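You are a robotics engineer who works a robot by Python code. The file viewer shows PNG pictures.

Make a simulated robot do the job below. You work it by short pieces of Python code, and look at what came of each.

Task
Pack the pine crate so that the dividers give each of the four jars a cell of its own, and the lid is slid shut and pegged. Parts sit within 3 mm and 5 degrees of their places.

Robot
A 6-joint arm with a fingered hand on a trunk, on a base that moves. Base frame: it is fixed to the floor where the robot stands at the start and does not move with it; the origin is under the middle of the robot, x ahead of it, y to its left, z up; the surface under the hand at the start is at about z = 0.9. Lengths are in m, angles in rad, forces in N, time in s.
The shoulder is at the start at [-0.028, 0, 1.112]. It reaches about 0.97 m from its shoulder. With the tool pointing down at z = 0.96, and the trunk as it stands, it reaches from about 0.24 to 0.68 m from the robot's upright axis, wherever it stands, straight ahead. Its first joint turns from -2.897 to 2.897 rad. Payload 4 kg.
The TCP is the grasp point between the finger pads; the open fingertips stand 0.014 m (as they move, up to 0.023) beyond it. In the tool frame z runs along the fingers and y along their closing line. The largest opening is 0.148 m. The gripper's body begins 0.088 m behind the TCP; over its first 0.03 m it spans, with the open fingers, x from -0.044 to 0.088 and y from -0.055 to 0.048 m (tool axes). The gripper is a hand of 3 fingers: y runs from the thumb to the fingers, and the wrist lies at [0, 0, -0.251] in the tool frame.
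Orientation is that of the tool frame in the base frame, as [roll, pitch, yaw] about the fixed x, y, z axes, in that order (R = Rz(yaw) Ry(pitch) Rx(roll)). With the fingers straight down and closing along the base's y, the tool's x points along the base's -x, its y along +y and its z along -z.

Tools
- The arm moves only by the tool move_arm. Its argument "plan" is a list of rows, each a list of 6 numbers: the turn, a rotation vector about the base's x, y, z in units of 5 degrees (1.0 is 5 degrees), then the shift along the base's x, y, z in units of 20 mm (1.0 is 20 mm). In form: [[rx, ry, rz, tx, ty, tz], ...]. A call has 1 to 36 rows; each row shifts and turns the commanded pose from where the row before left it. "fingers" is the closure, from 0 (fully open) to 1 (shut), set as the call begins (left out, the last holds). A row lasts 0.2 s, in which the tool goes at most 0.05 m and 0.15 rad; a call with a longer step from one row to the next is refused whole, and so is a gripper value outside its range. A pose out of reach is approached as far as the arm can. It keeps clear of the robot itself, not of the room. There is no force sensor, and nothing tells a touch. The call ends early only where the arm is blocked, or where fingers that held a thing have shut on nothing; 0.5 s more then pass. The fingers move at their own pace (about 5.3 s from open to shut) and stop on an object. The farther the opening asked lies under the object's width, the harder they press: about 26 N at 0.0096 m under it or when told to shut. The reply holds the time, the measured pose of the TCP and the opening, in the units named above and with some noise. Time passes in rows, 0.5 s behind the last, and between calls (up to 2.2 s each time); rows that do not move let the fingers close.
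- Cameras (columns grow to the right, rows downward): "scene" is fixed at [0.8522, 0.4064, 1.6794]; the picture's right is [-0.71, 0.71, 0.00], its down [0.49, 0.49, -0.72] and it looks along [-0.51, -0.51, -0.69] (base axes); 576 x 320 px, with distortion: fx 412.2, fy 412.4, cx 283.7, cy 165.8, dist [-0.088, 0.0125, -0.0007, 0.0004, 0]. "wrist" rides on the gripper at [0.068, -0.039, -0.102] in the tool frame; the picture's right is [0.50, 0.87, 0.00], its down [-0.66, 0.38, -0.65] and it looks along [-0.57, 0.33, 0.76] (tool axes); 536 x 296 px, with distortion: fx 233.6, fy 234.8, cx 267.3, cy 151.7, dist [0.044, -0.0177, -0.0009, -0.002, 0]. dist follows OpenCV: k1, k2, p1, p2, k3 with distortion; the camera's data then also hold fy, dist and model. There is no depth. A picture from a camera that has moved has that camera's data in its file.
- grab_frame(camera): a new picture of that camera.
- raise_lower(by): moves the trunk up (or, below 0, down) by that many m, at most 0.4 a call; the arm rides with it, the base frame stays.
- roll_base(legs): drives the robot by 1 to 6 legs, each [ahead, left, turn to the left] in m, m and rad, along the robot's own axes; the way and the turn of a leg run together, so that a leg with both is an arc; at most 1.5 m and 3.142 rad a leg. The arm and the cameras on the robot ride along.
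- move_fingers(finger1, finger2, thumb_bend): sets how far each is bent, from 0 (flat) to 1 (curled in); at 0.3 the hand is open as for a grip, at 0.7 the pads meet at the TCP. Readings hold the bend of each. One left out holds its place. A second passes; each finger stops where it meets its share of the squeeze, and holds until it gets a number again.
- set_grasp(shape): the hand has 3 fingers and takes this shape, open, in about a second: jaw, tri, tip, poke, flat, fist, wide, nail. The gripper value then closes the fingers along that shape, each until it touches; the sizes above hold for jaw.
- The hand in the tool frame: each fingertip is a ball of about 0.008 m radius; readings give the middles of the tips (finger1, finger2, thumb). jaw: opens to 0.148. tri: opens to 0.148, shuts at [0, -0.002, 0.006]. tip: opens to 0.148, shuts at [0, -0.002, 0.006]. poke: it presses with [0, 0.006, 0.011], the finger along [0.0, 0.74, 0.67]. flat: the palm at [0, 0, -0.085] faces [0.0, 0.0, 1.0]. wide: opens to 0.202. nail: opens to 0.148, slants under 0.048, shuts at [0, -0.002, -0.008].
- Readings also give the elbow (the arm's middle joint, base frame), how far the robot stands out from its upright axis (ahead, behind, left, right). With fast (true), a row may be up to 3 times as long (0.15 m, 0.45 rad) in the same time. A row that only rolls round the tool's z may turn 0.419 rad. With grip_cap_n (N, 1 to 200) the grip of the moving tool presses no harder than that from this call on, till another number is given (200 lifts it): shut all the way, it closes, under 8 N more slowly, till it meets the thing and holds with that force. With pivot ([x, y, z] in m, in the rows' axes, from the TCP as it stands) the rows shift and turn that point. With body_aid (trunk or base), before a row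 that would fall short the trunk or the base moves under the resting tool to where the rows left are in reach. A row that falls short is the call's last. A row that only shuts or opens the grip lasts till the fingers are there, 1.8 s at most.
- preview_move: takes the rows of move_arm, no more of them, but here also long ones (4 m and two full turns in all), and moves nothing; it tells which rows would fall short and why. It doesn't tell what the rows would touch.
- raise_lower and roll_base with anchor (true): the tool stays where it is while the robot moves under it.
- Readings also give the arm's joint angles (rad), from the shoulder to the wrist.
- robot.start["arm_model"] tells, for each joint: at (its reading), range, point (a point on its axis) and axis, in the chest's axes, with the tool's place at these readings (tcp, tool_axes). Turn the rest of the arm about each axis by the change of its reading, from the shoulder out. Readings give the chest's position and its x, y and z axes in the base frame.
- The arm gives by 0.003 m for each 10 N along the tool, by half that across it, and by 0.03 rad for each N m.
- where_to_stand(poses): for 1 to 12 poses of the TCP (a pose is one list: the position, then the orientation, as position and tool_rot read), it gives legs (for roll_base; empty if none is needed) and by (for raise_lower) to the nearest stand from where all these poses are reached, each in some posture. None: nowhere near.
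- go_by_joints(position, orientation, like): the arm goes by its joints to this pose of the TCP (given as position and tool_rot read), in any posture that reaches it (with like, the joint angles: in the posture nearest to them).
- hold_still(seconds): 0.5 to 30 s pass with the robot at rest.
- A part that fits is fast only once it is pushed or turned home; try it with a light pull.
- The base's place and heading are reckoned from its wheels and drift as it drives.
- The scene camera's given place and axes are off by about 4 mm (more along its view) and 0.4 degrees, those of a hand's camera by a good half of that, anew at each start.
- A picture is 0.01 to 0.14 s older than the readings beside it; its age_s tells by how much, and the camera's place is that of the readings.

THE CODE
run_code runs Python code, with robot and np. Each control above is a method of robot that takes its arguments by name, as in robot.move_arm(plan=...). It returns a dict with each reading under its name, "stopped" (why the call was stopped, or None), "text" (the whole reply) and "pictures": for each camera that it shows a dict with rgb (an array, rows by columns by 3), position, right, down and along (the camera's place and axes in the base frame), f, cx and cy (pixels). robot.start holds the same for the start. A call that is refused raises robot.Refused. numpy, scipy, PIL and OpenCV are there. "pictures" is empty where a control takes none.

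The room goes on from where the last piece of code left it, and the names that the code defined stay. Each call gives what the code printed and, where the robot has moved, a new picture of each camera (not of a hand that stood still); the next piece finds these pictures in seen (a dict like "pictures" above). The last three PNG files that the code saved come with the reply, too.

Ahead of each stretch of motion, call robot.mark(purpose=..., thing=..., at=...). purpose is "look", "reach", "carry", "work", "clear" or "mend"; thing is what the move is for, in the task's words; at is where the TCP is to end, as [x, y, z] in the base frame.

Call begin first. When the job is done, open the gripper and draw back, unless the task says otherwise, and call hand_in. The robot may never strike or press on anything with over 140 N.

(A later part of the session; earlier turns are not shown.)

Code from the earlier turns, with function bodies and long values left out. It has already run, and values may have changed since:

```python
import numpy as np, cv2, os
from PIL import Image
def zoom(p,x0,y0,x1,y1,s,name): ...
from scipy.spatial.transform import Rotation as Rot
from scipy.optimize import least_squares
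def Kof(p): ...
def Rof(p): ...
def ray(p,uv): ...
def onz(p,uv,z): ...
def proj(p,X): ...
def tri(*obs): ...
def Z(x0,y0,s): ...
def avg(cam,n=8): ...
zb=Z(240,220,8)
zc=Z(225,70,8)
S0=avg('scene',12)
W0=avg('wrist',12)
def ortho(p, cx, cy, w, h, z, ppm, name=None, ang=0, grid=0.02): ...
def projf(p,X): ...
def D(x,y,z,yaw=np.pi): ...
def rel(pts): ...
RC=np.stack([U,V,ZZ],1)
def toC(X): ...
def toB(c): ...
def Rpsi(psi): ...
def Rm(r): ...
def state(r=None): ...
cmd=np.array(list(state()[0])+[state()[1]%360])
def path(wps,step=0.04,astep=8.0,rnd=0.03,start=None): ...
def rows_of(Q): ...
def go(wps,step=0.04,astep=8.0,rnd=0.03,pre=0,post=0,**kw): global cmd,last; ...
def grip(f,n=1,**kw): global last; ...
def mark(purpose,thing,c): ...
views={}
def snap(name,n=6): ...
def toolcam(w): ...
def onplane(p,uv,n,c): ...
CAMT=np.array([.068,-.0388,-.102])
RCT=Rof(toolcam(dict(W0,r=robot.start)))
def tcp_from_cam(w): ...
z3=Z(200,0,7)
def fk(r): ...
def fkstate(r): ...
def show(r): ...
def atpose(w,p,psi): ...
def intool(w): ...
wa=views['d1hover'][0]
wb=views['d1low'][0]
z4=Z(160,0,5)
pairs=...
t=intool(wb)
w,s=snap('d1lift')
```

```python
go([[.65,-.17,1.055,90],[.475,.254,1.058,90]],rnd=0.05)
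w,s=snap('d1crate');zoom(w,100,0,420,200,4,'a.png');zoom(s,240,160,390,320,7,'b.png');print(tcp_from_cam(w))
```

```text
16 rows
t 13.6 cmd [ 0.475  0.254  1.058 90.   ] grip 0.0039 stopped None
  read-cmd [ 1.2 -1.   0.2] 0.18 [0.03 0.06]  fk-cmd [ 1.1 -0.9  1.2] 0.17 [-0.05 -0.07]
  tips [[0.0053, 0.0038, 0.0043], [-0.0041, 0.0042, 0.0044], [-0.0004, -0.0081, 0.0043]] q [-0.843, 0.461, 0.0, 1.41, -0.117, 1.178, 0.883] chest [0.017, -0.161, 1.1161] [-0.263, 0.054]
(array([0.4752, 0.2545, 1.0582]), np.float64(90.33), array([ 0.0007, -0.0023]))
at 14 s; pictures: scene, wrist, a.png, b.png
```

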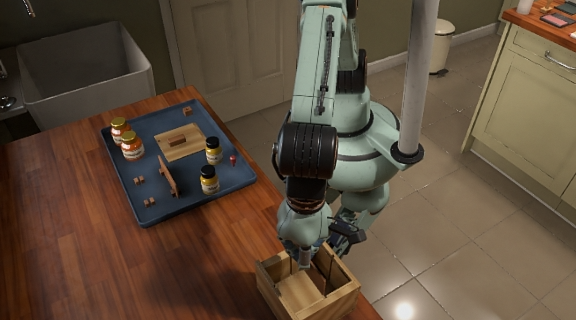

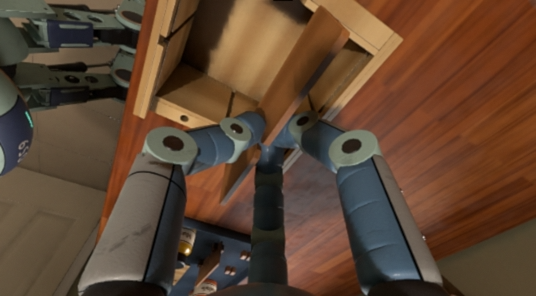

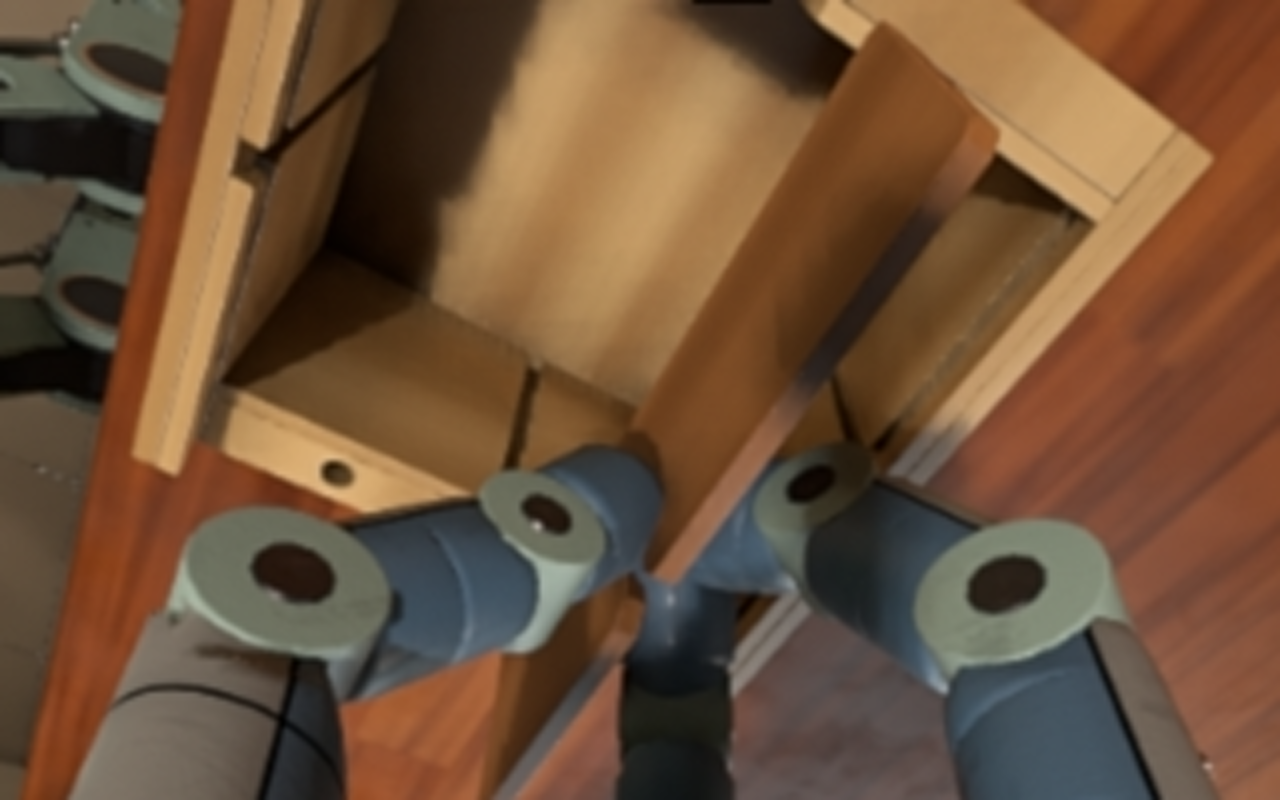

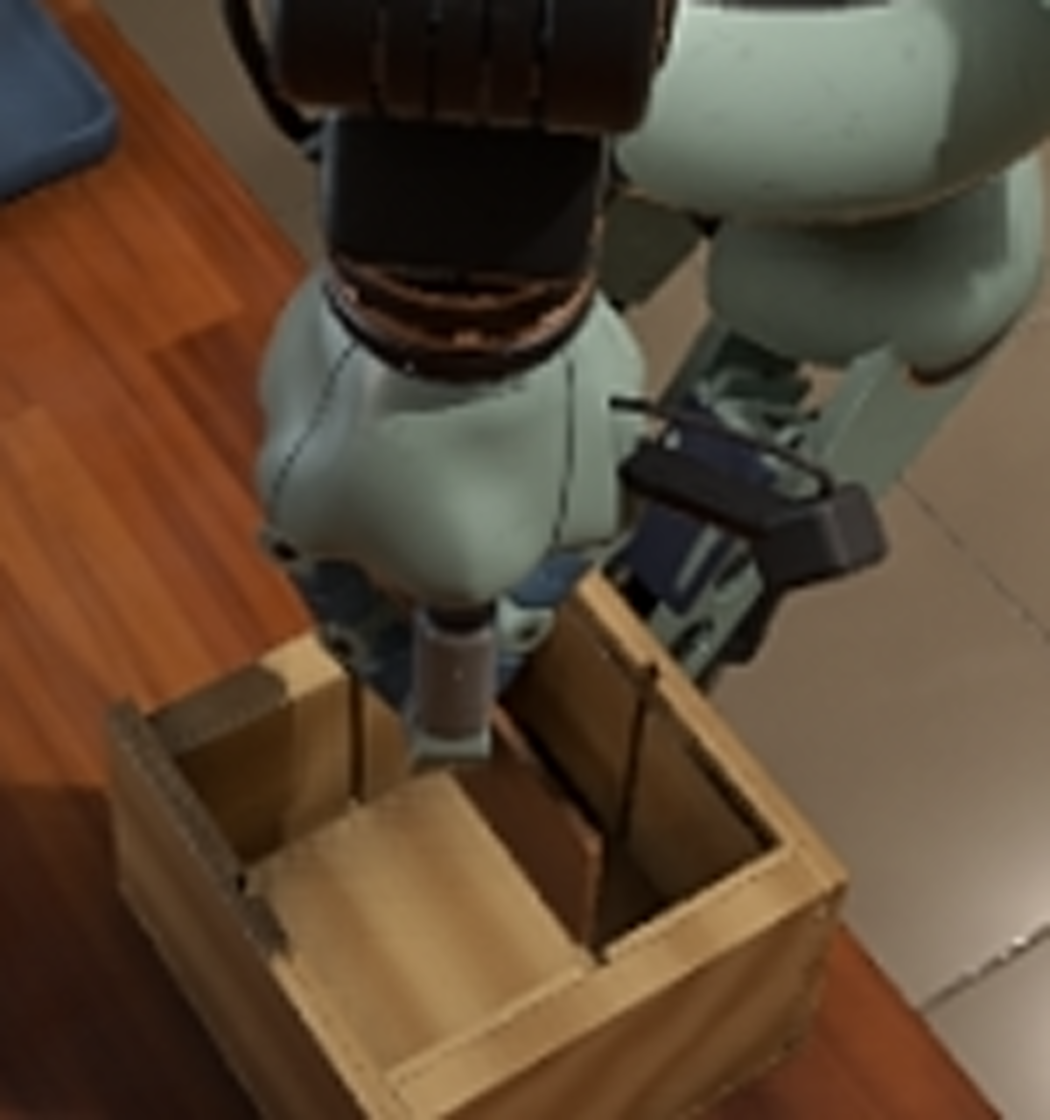

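```python
w,s=views['d1crate']
zoom(w,125,0,255,130,9,'a.png');zoom(w,280,0,410,130,9,'b.png');zoom(w,200,100,330,215,9,'c.png')
```

```text
at 14 s; pictures: a.png, b.png, c.png
```

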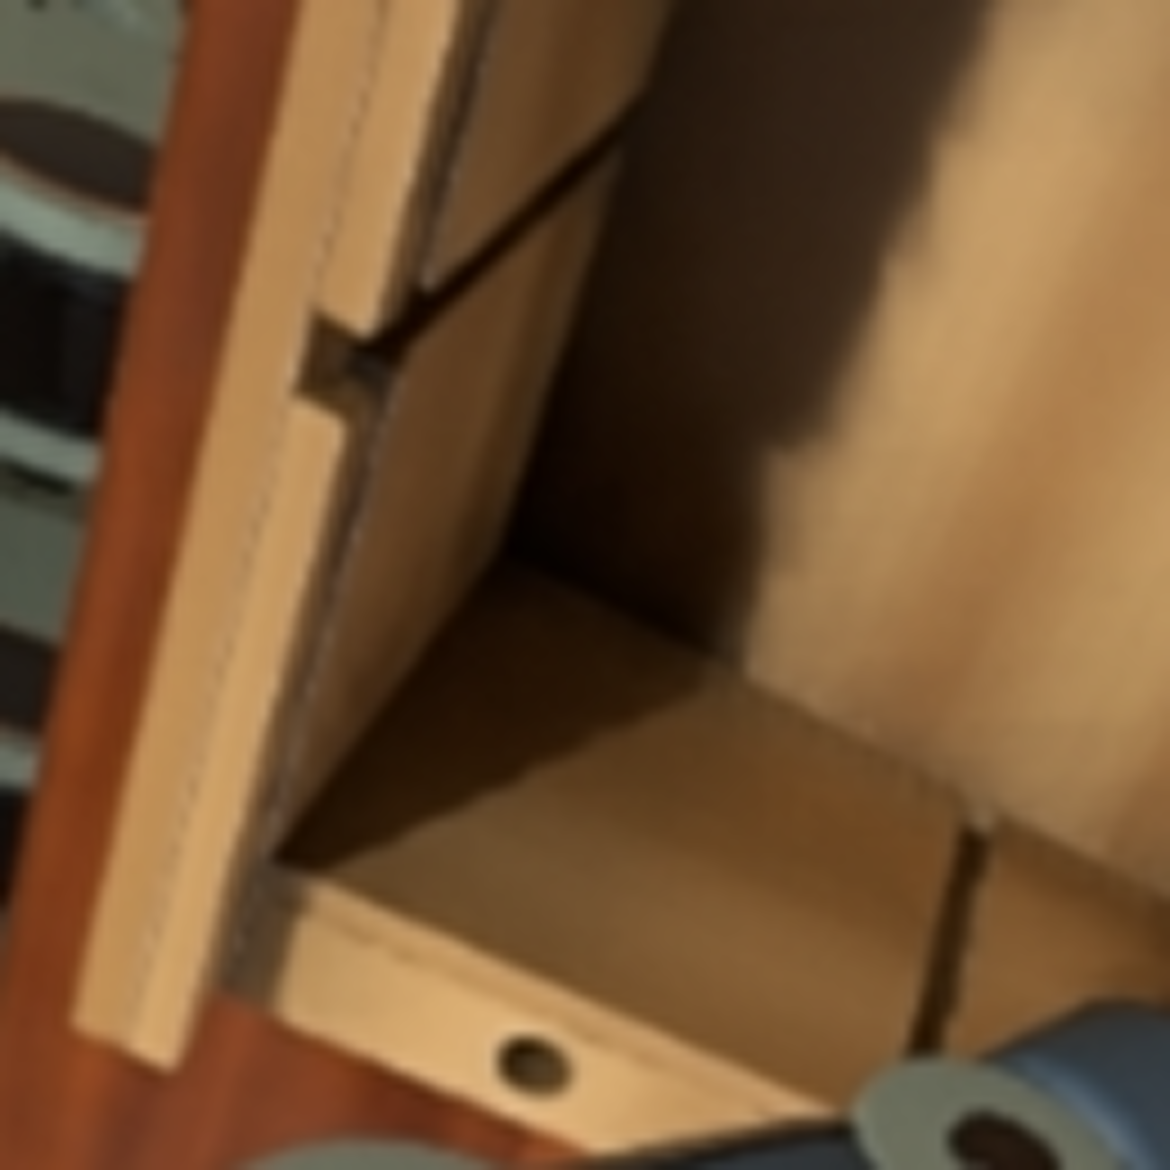

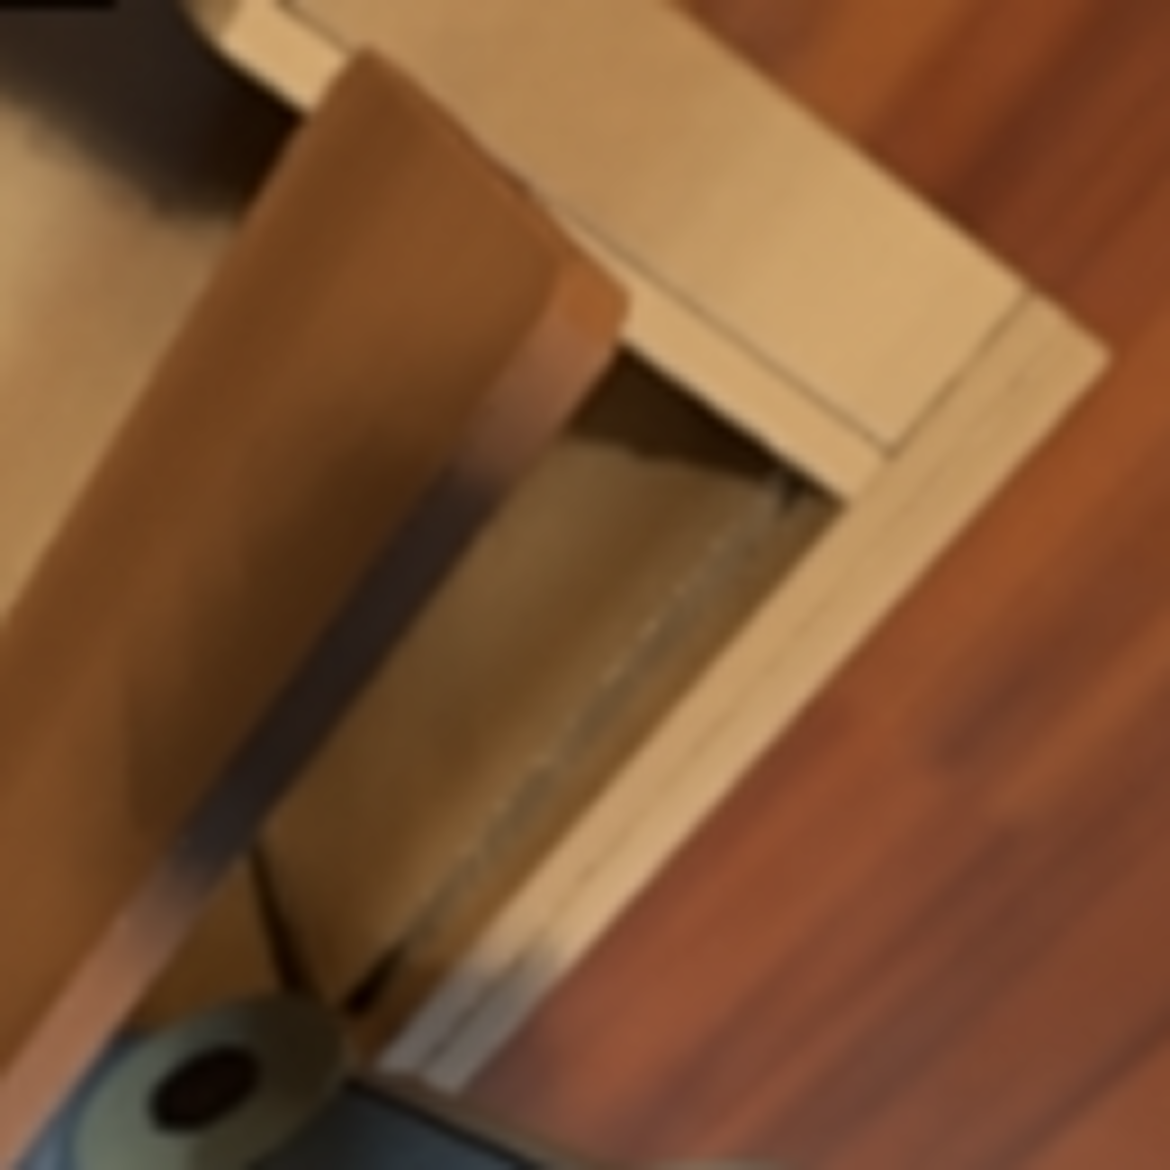

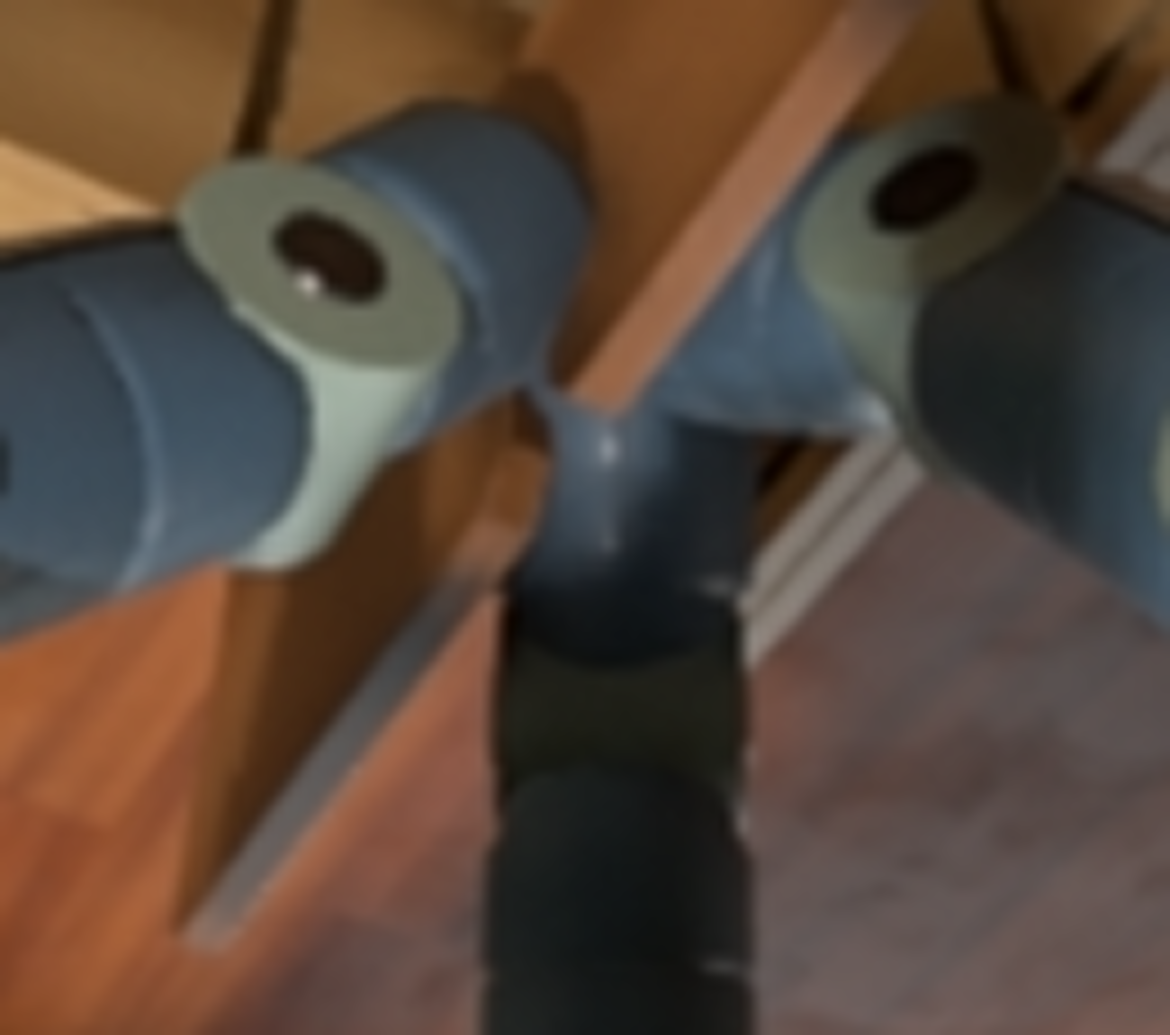

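```python
from types import SimpleNamespace as NS
def camC(p):
    t=dict(p);t['position']=toC(p['position'])
    for k in('right','down','along'):t[k]=toC(p[k])
    return t
def pert(p,d):
    # d: shift (world) and turn (world rotvec)
    t=dict(p);t['position']=p['position']+d[:3];M=Rof(p)@Rot.from_rotvec(d[3:6]).as_matrix().T
    t['right'],t['down'],t['along']=M;return t
def solve(pri,resf,loss='soft_l1',verbose=True,show_keys=None):
    keys=list(pri);x0=np.concatenate([np.atleast_1d(pri[k][0]).astype(float) for k in keys]);sg=np.concatenate([np.broadcast_to(pri[k][1],np.atleast_1d(pri[k][0]).shape) for k in keys])
    def un(x):
        o={};i=0
        for k in keys:
            n=np.atleast_1d(pri[k][0]).size;o[k]=x[i:i+n] if np.ndim(pri[k][0]) else x[i];i+=n
        return NS(**o)
    r=least_squares(lambda y:np.r_[resf(un(x0+y*sg)),y],np.zeros(len(x0)),loss=loss,f_scale=1.5,diff_step=None)
    sd=np.sqrt(np.diag(np.linalg.inv(r.jac.T@r.jac)))*sg;m=un(x0+r.x*sg);e=un(sd);res=resf(m)
    if verbose:
        for k in(show_keys or keys):print(k,np.round(getattr(m,k),4),'+-',np.round(getattr(e,k),4))
        print('rms',np.sqrt(np.mean(res**2)),'n',len(res))
    return m,res
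def Rz(a): return Rot.from_rotvec([0,0,a]).as_matrix()
def cw(m,X): return np.array(X,float)@Rz(m.c[3]).T+m.c[:3]
za_=Z(125,0,9);zb_=Z(280,0,9)
OB={'w':[('-A,-B,0',za_(70,1029)),('-a,-B,0',za_(178,1073)),('-a-sd,vs+st,0',za_(315,310)),('-a-sd,vs-st,0',za_(293,395)),('-a,vs+st,0',za_(369,342)),('-a,vs-st,0',za_(345,424)),('uh,vh,-hf',za_(534,1066)),('-a,-b,-hf',za_(272,862)),('-a,-b,-H',za_(505,548)),('-sw,-b,-H',za_(962,812)),('A,B,0',zb_(1114,357)),('a,b,0',zb_(846,505)),('a,b+sd,0',zb_(889,455)),('a,B,0',zb_(1036,290)),('st,b,0',zb_(218,45)),('-a,vs+sw,-H',za_(640,97))],
'S':[('uh,vh,-hf',zb(505,192)),('-A,-B,0',zb(610,86)),('-A,B,0',zb(969,524)),('A,-B,0',zb(120,332)),('a,-B,0',zb(150,316)),('-a,b,0',zb(893,484)),('-a-sd/2,vs,0',zb(740,287)),('a+sd/2,vs,0',zb(276,528)),('0,b+sd/2,0',zb(686,615)),('0,-b-sd/2,-hf',zb(403,273)),('0,-b,-H',zb(408,438)),('a,b,0',zb(436,749))],
'W':[('uh,vh,-hf',zc(452,379)),('-A,-B,0',zc(556,286)),('-A,B,0',zc(955,652)),('A,-B,0',zc(126,657)),('A,B,0',zc(527,932)),('a,b,0',zc(511,884)),('-a,b,0',zc(881,634)),('-a-sd/2,vs,0',zc(731,489)),('a+sd/2,vs,0',zc(344,776)),('0,b+sd/2,0',zc(692,770))]}
CAMS={'w':camC(views['d1crate'][0]),'S':camC(S0),'W':camC(W0)}
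dims=dict(A=(.073,.005),B=(.075,.005),a=(.063,.005),b=(.057,.005),sd=(.004,.002),st=(.0035,.002),sw=(.0025,.001),vs=(-.007,.004),hf=(.012,.004),H=(.083,.01),uh=(-.036,.005),vh=(-.068,.005))
pri=dict(dims,c=(np.array([.474,.254,.99,0]),np.array([.02,.02,.02,.1])),dw=(np.zeros(6),np.array([.0005]*3+[.003]*3)),dS=(np.zeros(6),np.array([.005]*3+[.007]*3)),dW=(np.zeros(6),np.array([.004,.004,.001]+[.004]*3)))
from functools import lru_cache
@lru_cache(None)
def comp(e): return compile(e,'e','eval')
def ev(e,m): return np.array(eval(comp(e),{},vars(m)),float)
def resf(m):
    out=[]
    for k,ob in OB.items():
        cam=pert(CAMS[k],getattr(m,'d'+k));X=cw(m,[ev(e,m) for e,_ in ob]);out.append((projf(cam,X)-np.array([uv for _,uv in ob])).ravel()/0.3)
    return np.concatenate(out)
M,res=solve(pri,resf);print((res*.3).round(1))
```

```text
A 0.072 +- 0.0005
B 0.0745 +- 0.0005
a 0.0632 +- 0.0004
b 0.0574 +- 0.0004
sd 0.0041 +- 0.0001
st 0.0034 +- 0.0001
sw 0.0028 +- 0.0003
vs -0.0061 +- 0.0002
hf 0.0126 +- 0.0005
H 0.087 +- 0.0011
uh -0.0356 +- 0.0004
vh -0.0672 +- 0.0005
c [0.4652 0.2524 0.9941 0.0014] +- [0.0007 0.0008 0.0013 0.0031]
dw [ 0.0001  0.     -0.0001 -0.0009 -0.0012 -0.0019] +- [0.0005 0.0005 0.0005 0.0025 0.0024 0.0027]
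dS [-0.0126 -0.0021 -0.001   0.0006 -0.0016  0.0044] +- [0.0045 0.0033 0.0036 0.0041 0.0049 0.0037]
dW [-0.0054 -0.0001  0.0004  0.0031  0.0003  0.0025] +- [0.002  0.0024 0.001  0.0032 0.0032 0.0031]
rms 1.2745724050083163 n 76
[ 0.  -0.1 -0.4 -0.2 -0.  -0.   0.1  0.1  0.5 -0.   0.7  0.3 -0.1  0.1
 -0.6 -0.4 -1.3  1.2  0.2 -1.   0.2 -0.1  0.3  0.   0.2  0.1 -0.4 -0.
 -0.7 -0.   0.1  0.1  0.   0.2 -0.1 -0.1 -0.1 -0.4 -0.1 -0.3  0.1 -0.3
  0.1 -0.   0.3 -0.1  1.1  0.4 -1.   0.4 -0.1  0.3 -0.5  0.3  0.2 -0.4
  0.1  0.1 -0.2 -0.  -0.  -0.   0.  -0.1  0.2 -0.4 -0.   0.2  0.5  0.2
 -0.1 -0.4 -0.2  0.2 -0.1  0.2]
at 14 s; pictures: none, as the robot has not moved
```

```python
def edgepts(cam,P,Q,rad=1.6,spacing=2.0,mask=None,thr=6,margin=2.5):
    im=cam['rgb'].astype(float);uv=projf(cam,[P,Q])
    if (uv<-5000).any(): return np.zeros((0,2))
    L=np.linalg.norm(uv[1]-uv[0]);n=int(np.clip(L/spacing,2,200));mg=min(margin/L,.4)
    ts=np.linspace(mg,1-mg,n);X=P+np.outer(ts,Q-P);p=projf(cam,X);tg=projf(cam,X+(Q-P)*1e-3)-p;tg/=np.linalg.norm(tg,axis=1)[:,None];nr=tg[:,::-1]*[1,-1]
    ss=np.arange(-rad,rad+.01,.1);out=[]
    for pi,ti,ni in zip(p,tg,nr):
        if not(2<pi[0]<im.shape[1]-3 and 2<pi[1]<im.shape[0]-3):continue
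        if mask is not None and mask[int(round(pi[1])),int(round(pi[0]))]:continue
        def prof(o):
            q=pi+(ss+o)[:,None,None]*ni+np.array([-.8,0,.8])[None,:,None]*ti
            return cv2.remap(im.astype(np.float32),q[...,0].astype(np.float32),q[...,1].astype(np.float32),cv2.INTER_CUBIC).mean(1)
        g=np.linalg.norm(prof(.6)-prof(-.6),axis=1);k=g.argmax()
        if k<2 or k>len(ss)-3 or g[k]<thr:continue
        lo=max(k-4,0);hi=min(k+5,len(ss));c=np.polyfit(ss[lo:hi],g[lo:hi],2);o=-c[1]/2/c[0] if c[0]<0 else ss[k]
        if abs(o-ss[k])>.3:o=ss[k]
        out.append(pi+o*ni)
    return np.array(out).reshape(-1,2)
def norm_pts(cam,uv):
    q=cv2.undistortPointsIter(np.array(uv,float).reshape(-1,1,2),Kof(cam),np.array(cam['dist'],float),None,None,(3,50,1e-9))[:,0];return np.c_[q,np.ones(len(q))]
def lineres(cam,R,P,Q,q):
    n=np.cross(R@(P-cam['position']),R@(Q-cam['position']));return cam['f']*(q@n)/np.hypot(n[0],n[1])
def overlay(cam,segs,box,sc,name,pts=None,gain=1.):
    x0,y0,x1,y1=box;src=(255*(cam['rgb']/255.)**(1/gain)).astype(np.uint8);im=cv2.resize(np.ascontiguousarray(src[y0:y1,x0:x1]),None,fx=sc,fy=sc,interpolation=cv2.INTER_CUBIC)
    f=lambda uv:((uv-[x0,y0]+.5)*sc-.5)
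    for sg in segs:
        P,Q=sg[:2];col=sg[2] if len(sg)>2 else(0,255,0)
        uv=projf(cam,np.linspace(P,Q,12))
        if (uv<-5000).any():continue
        cv2.polylines(im,[(f(uv)*16).astype(np.int32)],False,col,1,cv2.LINE_AA,4)
    if pts is not None:
        for p in pts: cv2.circle(im,tuple((f(p)*16).astype(int)),28,(255,0,0),-1,cv2.LINE_AA,4)
    Image.fromarray(im).save(name)
def polymask(polys,shape=(296,536)):
    m=np.zeros(shape,np.uint8)
    for p in polys:cv2.fillPoly(m,[np.array(p,np.int32)],1)
    return m>0
E_CR={'nearO':('-A,-B,0','-A,B,0'),'farO':('A,-B,0','A,B,0'),'backO':('-A,B,0','A,B,0'),
'nearI1':('-a,-B,0','-a,vs-st,0'),'nearI2':('-a,vs+st,0','-a,b,0'),'farI1':('a,-B,0','a,vs-st,0'),'farI2':('a,vs+st,0','a,b,0'),
'backI1':('-a,b,0','-st,b,0'),'backI2':('st,b,0','a,b,0'),'frontO':('-a,-B,-hf','a,-B,-hf'),'frontI1':('-a,-b,-hf','-st,-b,-hf'),'frontI2':('st,-b,-hf','a,-b,-hf'),
'endN':('-A,-B,0','-a,-B,0'),'endF':('a,-B,0','A,-B,0'),
'nS1':('-a,vs+st,0','-a-sd,vs+st,0'),'nS2':('-a,vs-st,0','-a-sd,vs-st,0'),'nS3':('-a-sd,vs-st,0','-a-sd,vs+st,0'),
'fS1':('a,vs+st,0','a+sd,vs+st,0'),'fS2':('a,vs-st,0','a+sd,vs-st,0'),'fS3':('a+sd,vs-st,0','a+sd,vs+st,0'),
'bS1':('st,b,0','st,b+sd,0'),'bS2':('-st,b,0','-st,b+sd,0'),'bS3':('-st,b+sd,0','st,b+sd,0'),
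'rS1':('st,-b,-hf','st,-b-sd,-hf'),'rS2':('-st,-b,-hf','-st,-b-sd,-hf'),'rS3':('-st,-b-sd,-hf','st,-b-sd,-hf'),
'rV1':('-sw,-b,-hf-.006','-sw,-b,-H+.004'),'rV2':('sw,-b,-hf-.006','sw,-b,-H+.004'),'nV1':('-a,vs+sw,-hf-.006','-a,vs+sw,-H+.004'),'nV2':('-a,vs-sw,-hf-.006','-a,vs-sw,-H+.004'),'fV1':('a,vs+sw,-hf-.006','a,vs+sw,-H+.004'),'fV2':('a,vs-sw,-hf-.006','a,vs-sw,-H+.004'),'bV1':('-sw,b,-.006','-sw,b,-H+.004'),'bV2':('sw,b,-.006','sw,b,-H+.004'),
'cNR':('-a,-b,-hf','-a,-b,-H'),'flN':('-a,-b,-H','-a,b,-H'),'flR':('-a,-b,-H','a,-b,-H'),'grN':('-a,-b,-hf','-a,b,-hf'),'grF':('a,-b,-hf','a,b,-hf')}
def crsegs(m,keys=None): return [tuple(cw(m,[ev(a,m),ev(b,m)])) for k,(a,b) in E_CR.items() if keys is None or k in keys]
mk=polymask([[(140,296),(140,130),(170,124),(215,120),(232,113),(254,106),(320,2),(353,32),(305,108),(320,112),(380,128),(440,296)]])
use={'w':(['nearO','farO','backO','nearI1','nearI2','farI1','farI2','backI2','frontO','frontI1','endN','nS1','nS2','nS3','rV1','nV1','fV1','cNR','flN','flR'],mk),
'S':(['nearO','farO','backO','nearI1','nearI2','farI1','backI1','frontO','frontI1','frontI2'],None),
'W':(['nearO','farO','backO','nearI2','farI1','farI2','backI1','backI2','frontO'],None)}
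OB['w']=[o for o in OB['w'] if '-H' not in o[0]]
for it in range(2):
    ED=[]
    for k,(keys,mask) in use.items():
        cam=pert(CAMS[k],getattr(M,'d'+k))
        for e in keys:
            P,Q=crsegs(M,[e])[0];p=edgepts(cam,P,Q,mask=mask,rad=1.6 if k=='w' else 1.2)
            if len(p):ED.append((k,e,p,norm_pts(cam,p)))
    def resf2(m):
        cams={k:pert(CAMS[k],getattr(m,'d'+k)) for k in use};Rs={k:Rof(c) for k,c in cams.items()}
        return np.concatenate([resf(m)*.7]+[lineres(cams[k],Rs[k],*crsegs(m,[e])[0],q)/.25/max(1,np.sqrt(len(q)/4)) for k,e,p,q in ED])
    M,res=solve(pri,resf2,verbose=it==1)
for k,e,p,q in ED:
    cam=pert(CAMS[k],getattr(M,'d'+k));rr=lineres(cam,Rof(cam),*crsegs(M,[e])[0],q);print(k,e,len(p),'%.2f %.2f'%(np.median(rr),rr.std()),end=' | ')
overlay(pert(CAMS['w'],M.dw),crsegs(M),(120,0,420,190),4.5,'a.png',np.concatenate([p for k,e,p,q in ED if k=='w']))
```

```text
A 0.0726 +- 0.0004
B 0.0748 +- 0.0004
a 0.0636 +- 0.0004
b 0.0577 +- 0.0003
sd 0.004 +- 0.0001
st 0.0033 +- 0.0001
sw 0.0021 +- 0.0001
vs -0.0061 +- 0.0001
hf 0.0129 +- 0.0002
H 0.0898 +- 0.0007
uh -0.0358 +- 0.0004
vh -0.0677 +- 0.0006
c [0.4658 0.2519 0.9934 0.0004] +- [0.0006 0.0007 0.0012 0.0029]
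dw [ 0.0001  0.     -0.0001 -0.0022 -0.0045 -0.0025] +- [0.0005 0.0005 0.0005 0.0021 0.0012 0.0028]
dS [-0.0126 -0.001  -0.002  -0.0019 -0.0026  0.0042] +- [0.0038 0.0028 0.0035 0.0034 0.004  0.0033]
dW [-0.0051 -0.0011  0.0003  0.0031  0.0011  0.0031] +- [0.0018 0.0023 0.0009 0.0027 0.0027 0.0031]
rms 0.36880909195400685 n 927
w nearO 75 0.08 0.08 | w farO 41 -0.00 0.11 | w backO 39 0.01 0.11 | w nearI1 37 0.08 0.15 | w nearI2 21 -0.15 0.10 | w farI2 37 0.13 0.09 | w backI2 21 -0.09 0.07 | w frontO 13 0.11 0.11 | w frontI1 30 -0.07 0.06 | w endN 6 -0.08 0.14 | w nS1 3 0.06 0.01 | w nS2 3 0.12 0.02 | w nS3 4 -0.01 0.05 | w rV1 13 -0.12 0.11 | w nV1 14 -0.25 0.06 | w fV1 4 -0.59 0.32 | w cNR 21 0.22 0.07 | w flN 32 0.02 0.25 | w flR 40 -0.01 0.17 | S nearO 35 -0.08 0.09 | S farO 34 0.09 0.04 | S backO 33 -0.03 0.06 | S nearI1 14 0.00 0.07 | S nearI2 14 -0.02 0.06 | S farI1 15 0.02 0.05 | S backI1 15 0.02 0.06 | S frontO 29 -0.02 0.07 | S frontI1 13 -0.06 0.05 | S frontI2 14 -0.06 0.09 | W nearO 33 -0.08 0.08 | W farO 30 0.23 0.05 | W backO 31 -0.13 0.06 | W nearI2 12 0.10 0.05 | W farI1 14 -0.11 0.11 | W farI2 11 0.03 0.08 | W backI1 14 0.04 0.03 | W backI2 12 0.15 0.04 | W frontO 30 -0.01 0.05 |
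at 14 s; pictures: a.png
```

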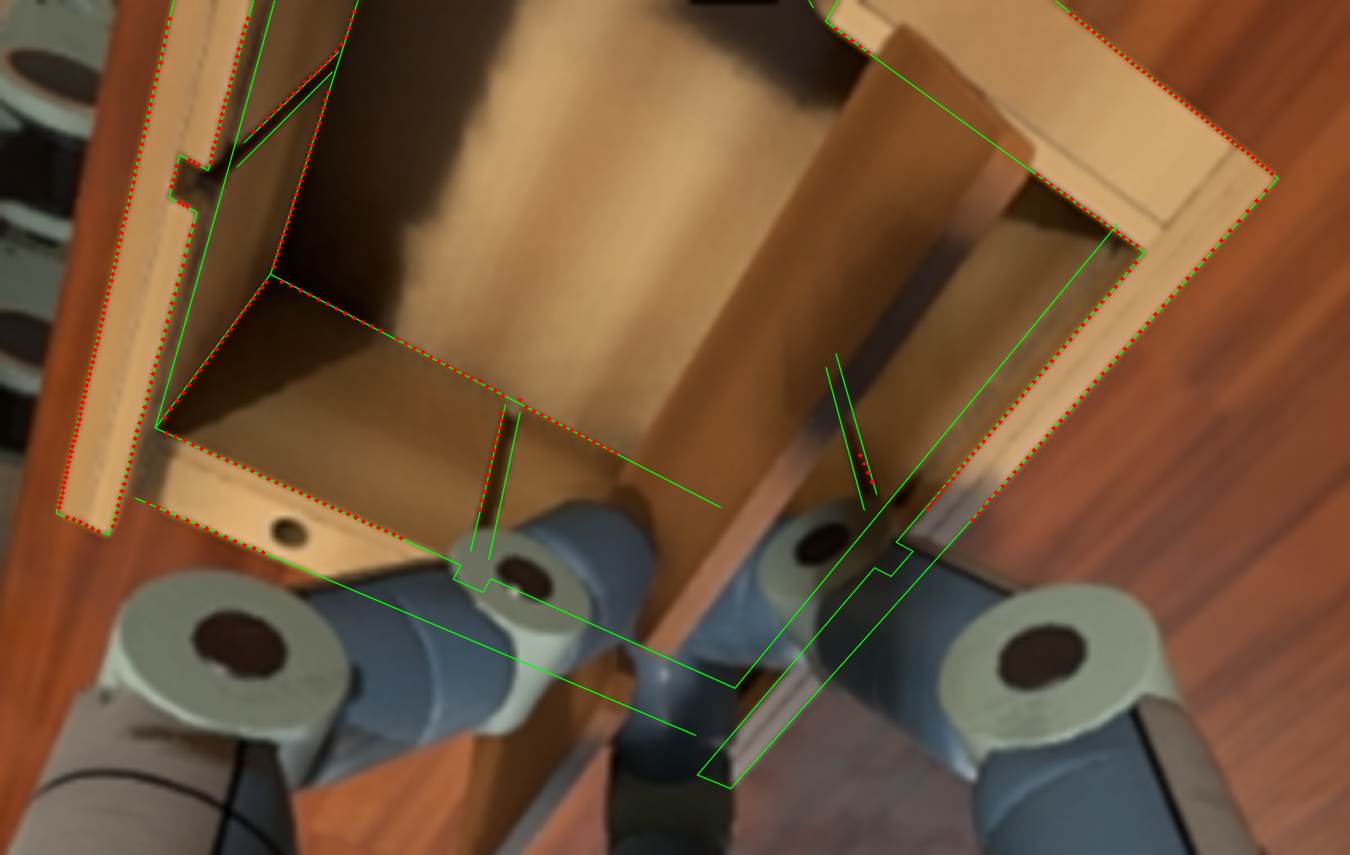

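```python
CD={k:float(getattr(M,k)) for k in dims};CPOSE=M.c.copy()
def body(pose,X): return np.array(X,float)@Rot.from_rotvec(pose[3:6]).as_matrix().T+pose[:3]
# divider in tool axes: x along, y across, z down from the top edge
E_D={'tl1':('L-ch,-t,0','n+nw,-t,0'),'tr1':('L-ch,t,0','n+nw,t,0'),'tl2':('-L+ch,-t,0','n-nw,-t,0'),'tr2':('-L+ch,t,0','n-nw,t,0'),'bl':('L-ch,-t,Hd','-L+ch,-t,Hd'),'e1':('L,t,ch','L,t,Hd-ch'),'e2':('-L,-t,ch','-L,-t,Hd-ch'),'e1l':('L,-t,ch','L,-t,Hd-ch'),'c1':('L-ch,-t,0','L-ch,t,0'),'c2':('-L+ch,-t,0','-L+ch,t,0'),'n1':('n+nw,-t,0','n+nw,t,0'),'n2':('n-nw,-t,0','n-nw,t,0'),'c3':('L,-t,ch','L,t,ch'),'c4':('L,-t,Hd-ch','L,t,Hd-ch')}
def dsegs(m,pose,keys=None): return [tuple(body(pose,[ev(a,m),ev(b,m)])) for k,(a,b) in E_D.items() if keys is None or k in keys]
fm=polymask([[(140,296),(140,130),(170,124),(215,118),(240,108),(258,108),(268,120),(264,142),(240,160),(236,167),(222,168),(186,180),(160,296)],[(288,120),(305,108),(320,112),(380,128),(440,296),(248,296),(252,168),(262,148),(274,148)]])
DV={'low':(intool(views['d1low'][0]),polymask([[(140,296),(140,100),(240,96),(246,118),(222,142),(190,170)]]),[('L-ch,0,0',z4(871,149)),('-L+ch,0,0',z4(291,981)),('n+nw,0,0',z4(505,684)),('n-nw,0,0',z4(458,741)),('L,0,ch',z4(880,121))]),
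'lift':(intool(views['d1lift'][0]),fm,[('L-ch,0,0',z4(924,184)),('-L+ch,0,0',z4(312,1028)),('n+nw,0,0',z4(531,726)),('n-nw,0,0',z4(485,791))]),
'cr':(intool(views['d1crate'][0]),fm,[('L-ch,0,0',zb_(585,330)),('-L+ch,0,0',Z(200,100,9)(202,946)),('n+nw,0,0',Z(200,100,9)(596,408))])}
pd=dict(L=(.061,.0001),Hd=(.05,.005),t=(.0018,.0005),ch=(.002,.001),n=(-.0061,.001),nw=(.005,.001))
for k in DV:pd['p'+k]=(np.array([0,-.003,0 if k=='low' else -.005,0,0,0]),np.array([.005]*3+[.05]*3))
ED=[]
def resd(m):
    out=[]
    for k,(cam,mask,ob) in DV.items():
        out.append((projf(cam,body(getattr(m,'p'+k),[ev(e,m) for e,_ in ob]))-np.array([u for _,u in ob])).ravel()/.4)
    for k,e,p,q in ED:
        cam=DV[k][0];out.append(lineres(cam,RCT,*dsegs(m,getattr(m,'p'+k),[e])[0],q)/.25/max(1,np.sqrt(len(q)/4)))
    return np.concatenate(out)
for k,ls in{'low':[('bl',[(765,15),(455,555)]),('e1',[(795,20),(890,118)]),('e2',[(282,970),(325,770)])],'lift':[('bl',[(790,35),(485,535)]),('e1',[(820,40),(945,160)]),('e2',[(301,1015),(327,825)])],'cr':[('bl',[(790,35),(485,535)]),('e1',[(820,40),(945,160)]),('e2',[(301,1015),(327,825)])]}.items():
    for e,p in ls:
        p=np.array([z4(*x) for x in p]);ED.append((k,e,p,norm_pts(DV[k][0],p)))
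MD,_=solve(pd,resd,verbose=False)
for it in range(2):
    ED=[]
    for k,(cam,mask,ob) in DV.items():
        for e in['tl1','tr1','tl2','tr2','bl','e1','e2']:
            p=edgepts(cam,*dsegs(MD,getattr(MD,'p'+k),[e])[0],mask=mask,rad=1.5)
            if len(p):ED.append((k,e,p,norm_pts(cam,p)))
    MD,_=solve(pd,resd,verbose=it==1)
overlay(DV['cr'][0],dsegs(MD,MD.pcr),(200,0,380,220),5,'a.png',np.concatenate([p for k,e,p,q in ED if k=='cr']))
# divider in crate frame
def tool_in(cam):  # tool pose from a camera pose
    R=Rof(cam).T@RCT;return cam['position']-R@CAMT,R
pt,Rt=tool_in(pert(CAMS['w'],M.dw))
def incrate(Xt): return ((np.array(Xt)@Rt.T+pt)-M.c[:3])@Rz(M.c[3])
print(incrate(body(MD.pcr,[[MD.L,0,MD.Hd],[-MD.L,0,MD.Hd],[MD.L,0,0],[-MD.L,0,0]])))
SC=pert(CAMS['S'],M.dS)
overlay(dict(SC,rgb=views['d1crate'][1]['rgb']),[(P@Rt.T+pt,Q@Rt.T+pt) for P,Q in dsegs(MD,MD.pcr)],(280,230,360,320),12,'b.png')
```

```text
L 0.061 +- 0.0001
Hd 0.0496 +- 0.0008
t 0.0017 +- 0.0
ch 0.0019 +- 0.0001
n -0.0057 +- 0.0002
nw 0.005 +- 0.0002
plow [ 0.0005 -0.0041 -0.0008  0.0042 -0.0014  0.0042] +- [0.0001 0.0001 0.0003 0.0039 0.0036 0.0014]
plift [ 0.0013 -0.001  -0.0072  0.0265 -0.008   0.0012] +- [0.0001 0.0001 0.0003 0.0046 0.0033 0.0015]
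pcr [ 0.0012 -0.001  -0.0069  0.0191 -0.0071  0.0027] +- [0.0001 0.0001 0.0003 0.0045 0.0034 0.0015]
rms 0.32126405482905196 n 820
[[ 0.008   0.0641  0.0218]
 [ 0.008  -0.0579  0.023 ]
 [ 0.0087  0.0646  0.0714]
 [ 0.0087 -0.0574  0.0725]]
at 14 s; pictures: a.png, b.png
```

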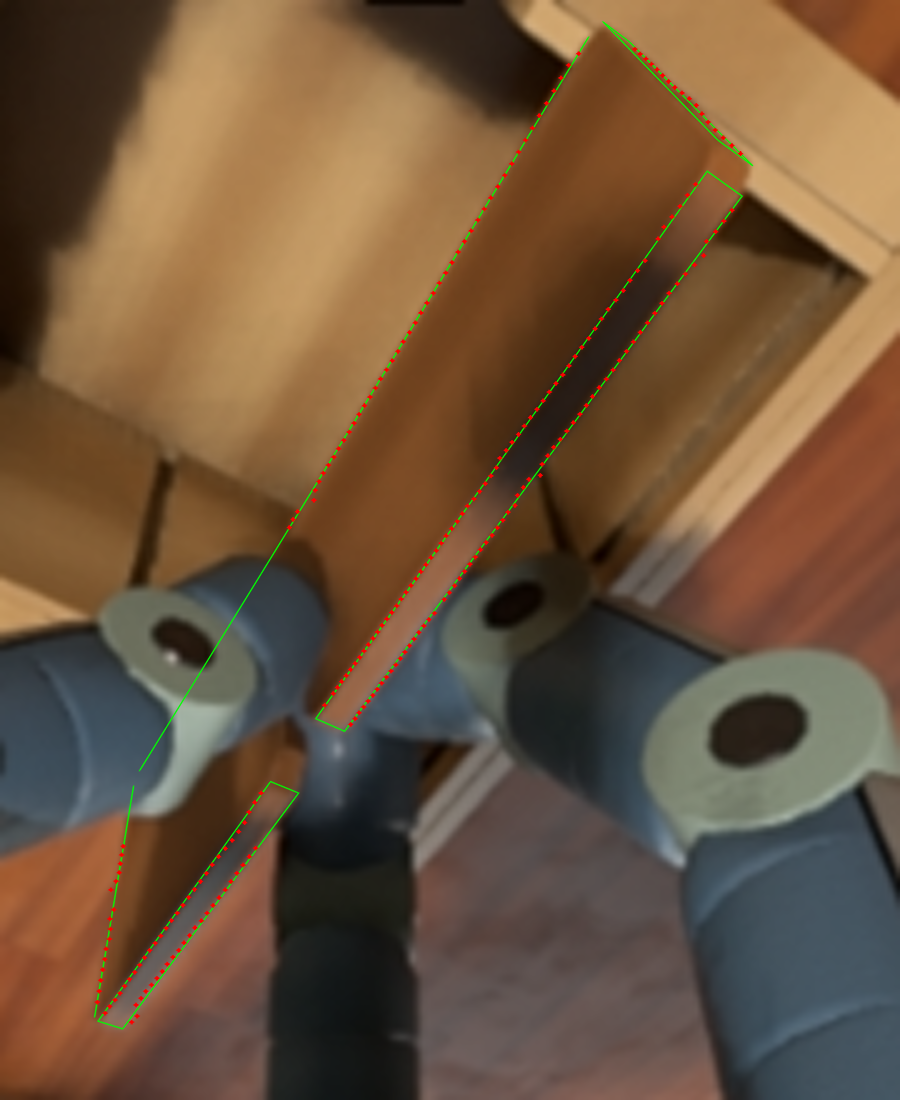

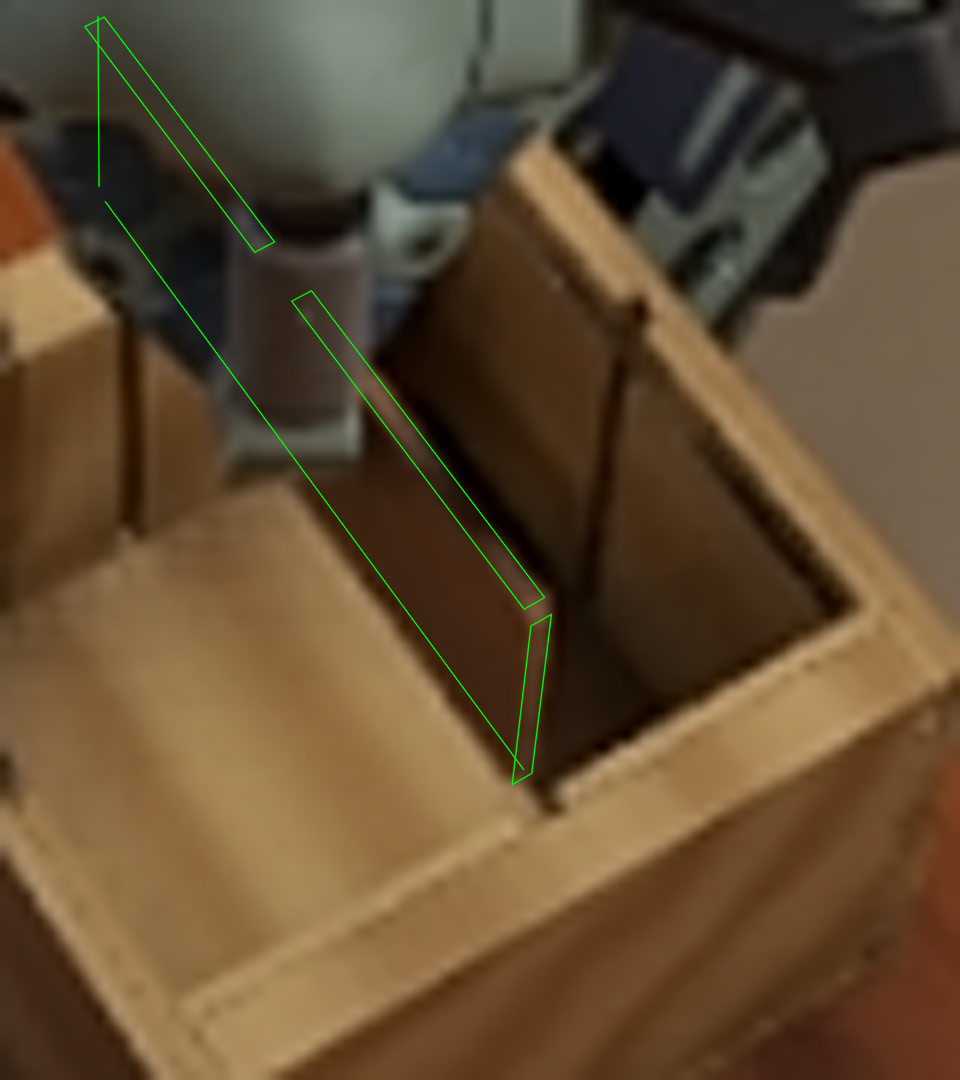

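```python
cmd=np.r_[cmd[:4],0,0]
def Rcmd(c): return Rot.from_rotvec(toB(np.radians([c[4],c[5],0]))).as_matrix()@Rpsi(c[3])
def path(wps,step=0.04,astep=8.0,rnd=0.03,start=None):
    P=np.array([cmd if start is None else start]+[(list(w)+[0,0])[:6] for w in wps],float)
    sc=np.array([1,1,1]+[step/astep]*3);pts=[P[0]]
    for i in range(1,len(P)-1):
        a,b,c=P[i-1],P[i],P[i+1];la=np.linalg.norm((b-a)*sc);lc=np.linalg.norm((c-b)*sc)
        rr=rnd[i-1] if hasattr(rnd,'__len__') else rnd
        A=b+(a-b)*min(rr/la,.5);C=b+(c-b)*min(rr/lc,.5)
        for t in np.linspace(0,1,15): pts.append((1-t)**2*A+2*t*(1-t)*b+t*t*C)
    pts.append(P[-1]);pts=np.array(pts);d=np.diff(pts,axis=0)
    ds=np.maximum(np.linalg.norm(d[:,:3],axis=1)/step,np.linalg.norm(d[:,3:],axis=1)/astep);s=np.r_[0,np.cumsum(ds)];L=s[-1];n=1
    while True:
        w=np.minimum(1,np.minimum((np.arange(n)+1)/3,(n-np.arange(n))/4))
        if w.sum()>=L: break
        n+=1
    ss=np.r_[0,np.cumsum(w)]/w.sum()*L
    return np.stack([np.interp(ss,s,pts[:,k]) for k in range(6)],1)
def rows_of(Q):
    return [[float(x) for x in np.r_[np.degrees(Rot.from_matrix(Rcmd(b)@Rcmd(a).T).as_rotvec())/5,toB(b[:3]-a[:3])/.02]] for a,b in zip(Q[:-1],Q[1:])]
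def camcmd(w,c=None):
    c=w['cmd'] if c is None else c;c=np.r_[c,0,0][:6];t=dict(w);R=RC.T@Rcmd(c);t['position']=c[:3]+R@CAMT;t['right'],t['down'],t['along']=RCT@R.T;return t
MC=NS(**CD,c=CPOSE)
def fitcam(cam,keys,mask,rads=(3,1.6,1.2),ob=(),verbose=True):
    d=np.zeros(6)
    for rad in rads:
        c=pert(cam,d);ED=[]
        for e in keys:
            P,Q=crsegs(MC,[e])[0];p=edgepts(c,P,Q,mask=mask,rad=rad)
            if len(p):ED.append((e,P,Q,p,norm_pts(c,p)))
        def f(m):
            c=pert(cam,m.d);R=Rof(c)
            return np.concatenate([lineres(c,R,P,Q,q)/.25/max(1,np.sqrt(len(q)/8)) for e,P,Q,p,q in ED]+[(projf(c,cw(MC,ev(e,MC)))[0]-uv)/.3 for e,uv in ob])
        m,res=solve({'d':(np.zeros(6),np.array([.002]*3+[.004]*3))},f,loss='cauchy' if rad<2 else 'soft_l1',verbose=verbose and rad==rads[-1]);d=m.d
    return pert(cam,d),np.concatenate([e[3] for e in ED])
def fitdiv(w,p0,mask,ob=(),keys=('tl1','tr1','tl2','tr2','bl','e1','e2','c1','c2','n1'),rads=(2.5,1.3)):
    cam=intool(w);p=p0.copy()
    for rad in rads:
        ED=[]
        for e in keys:
            pp=edgepts(cam,*dsegs(MD,p,[e])[0],mask=mask,rad=rad,margin=1.5)
            if len(pp):ED.append((e,pp,norm_pts(cam,pp)))
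        f=lambda m:np.concatenate([lineres(cam,RCT,*dsegs(MD,m.p,[e])[0],q)/.25/max(1,np.sqrt(len(q)/8)) for e,pp,q in ED]+[(projf(cam,body(m.p,ev(e,MD)))[0]-uv)/.4 for e,uv in ob])
        m,_=solve({'p':(p0,np.array([.002]*3+[.03]*3))},f,verbose=rad==rads[-1]);p=m.p
    return p,np.concatenate([e[1] for e in ED])
print(pt,cmd)
go([[.4668,.2510,1.047,90,.4,-.7],[.4668,.2510,1.038,90,.4,-.7]],step=0.015,rnd=.005)
w,s=snap('d1mouth')
KE=['nearO','farO','backO','nearI1','nearI2','farI1','farI2','backI2','frontO','frontI1','endN','nS1','nS2','nS3','rV1','cNR','flN','flR']
def check_div(w,s,p0,keys=KE,mk=mk):
    global pt,Rt
    cam,pts=fitcam(camcmd(w),keys,mk);p,pp=fitdiv(w,p0,fm);pt,Rt=tool_in(cam)
    print('tool',pt,'divider corners in crate (mm)\n',(incrate(body(p,[[MD.L,0,MD.Hd],[-MD.L,0,MD.Hd],[MD.L,0,0],[-MD.L,0,0]]))*1e3).round(1))
    ds=[(P@Rt.T+pt,Q@Rt.T+pt,(0,255,255)) for P,Q in dsegs(MD,p)]
    overlay(cam,crsegs(MC)+ds,(90,0,450,220),3.8,'a.png',np.r_[pts,pp]);overlay(dict(SC,rgb=s['rgb']),ds,(250,220,370,320),10,'b.png')
    return p
pdv=check_div(w,s,MD.pcr)
```

```text
[0.4756 0.2542 1.0585] [ 0.475  0.254  1.058 90.     0.     0.   ]
4 rows
t 14.7 cmd [ 0.4668  0.251   1.038  90.      0.4    -0.7   ] grip 0.0039 stopped None
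  read-cmd [ 0.7 -3.3  1.7] 0.30 [0.83 0.46]  fk-cmd [ 0.7 -0.8  1.2] 0.28 [0.83 0.43]
  tips [[0.0053, 0.0038, 0.0043], [-0.0041, 0.0042, 0.0044], [-0.0004, -0.0081, 0.0043]] q [-0.85, 0.447, 0.0, 1.496, -0.129, 1.091, 0.901] chest [0.017, -0.1611, 1.1161] [-0.263, 0.054]
d [-0.0002 -0.0007  0.0004 -0.0023 -0.0059  0.0042] +- [0.0002 0.0002 0.0001 0.0009 0.0008 0.0005]
rms 0.32079986524541004 n 438
p [ 0.0012 -0.0011 -0.0069  0.0165 -0.0057  0.0029] +- [0.     0.     0.0001 0.0013 0.0015 0.0008]
rms 0.4918897568370214 n 271
tool [0.4675 0.2502 1.0388] divider corners in crate (mm)
 [[  0.5  60.4   2.7]
 [  0.6 -61.6   2.8]
 [  0.4  60.5  52.2]
 [  0.5 -61.5  52.4]]
at 15 s; pictures: scene, wrist, a.png, b.png
```

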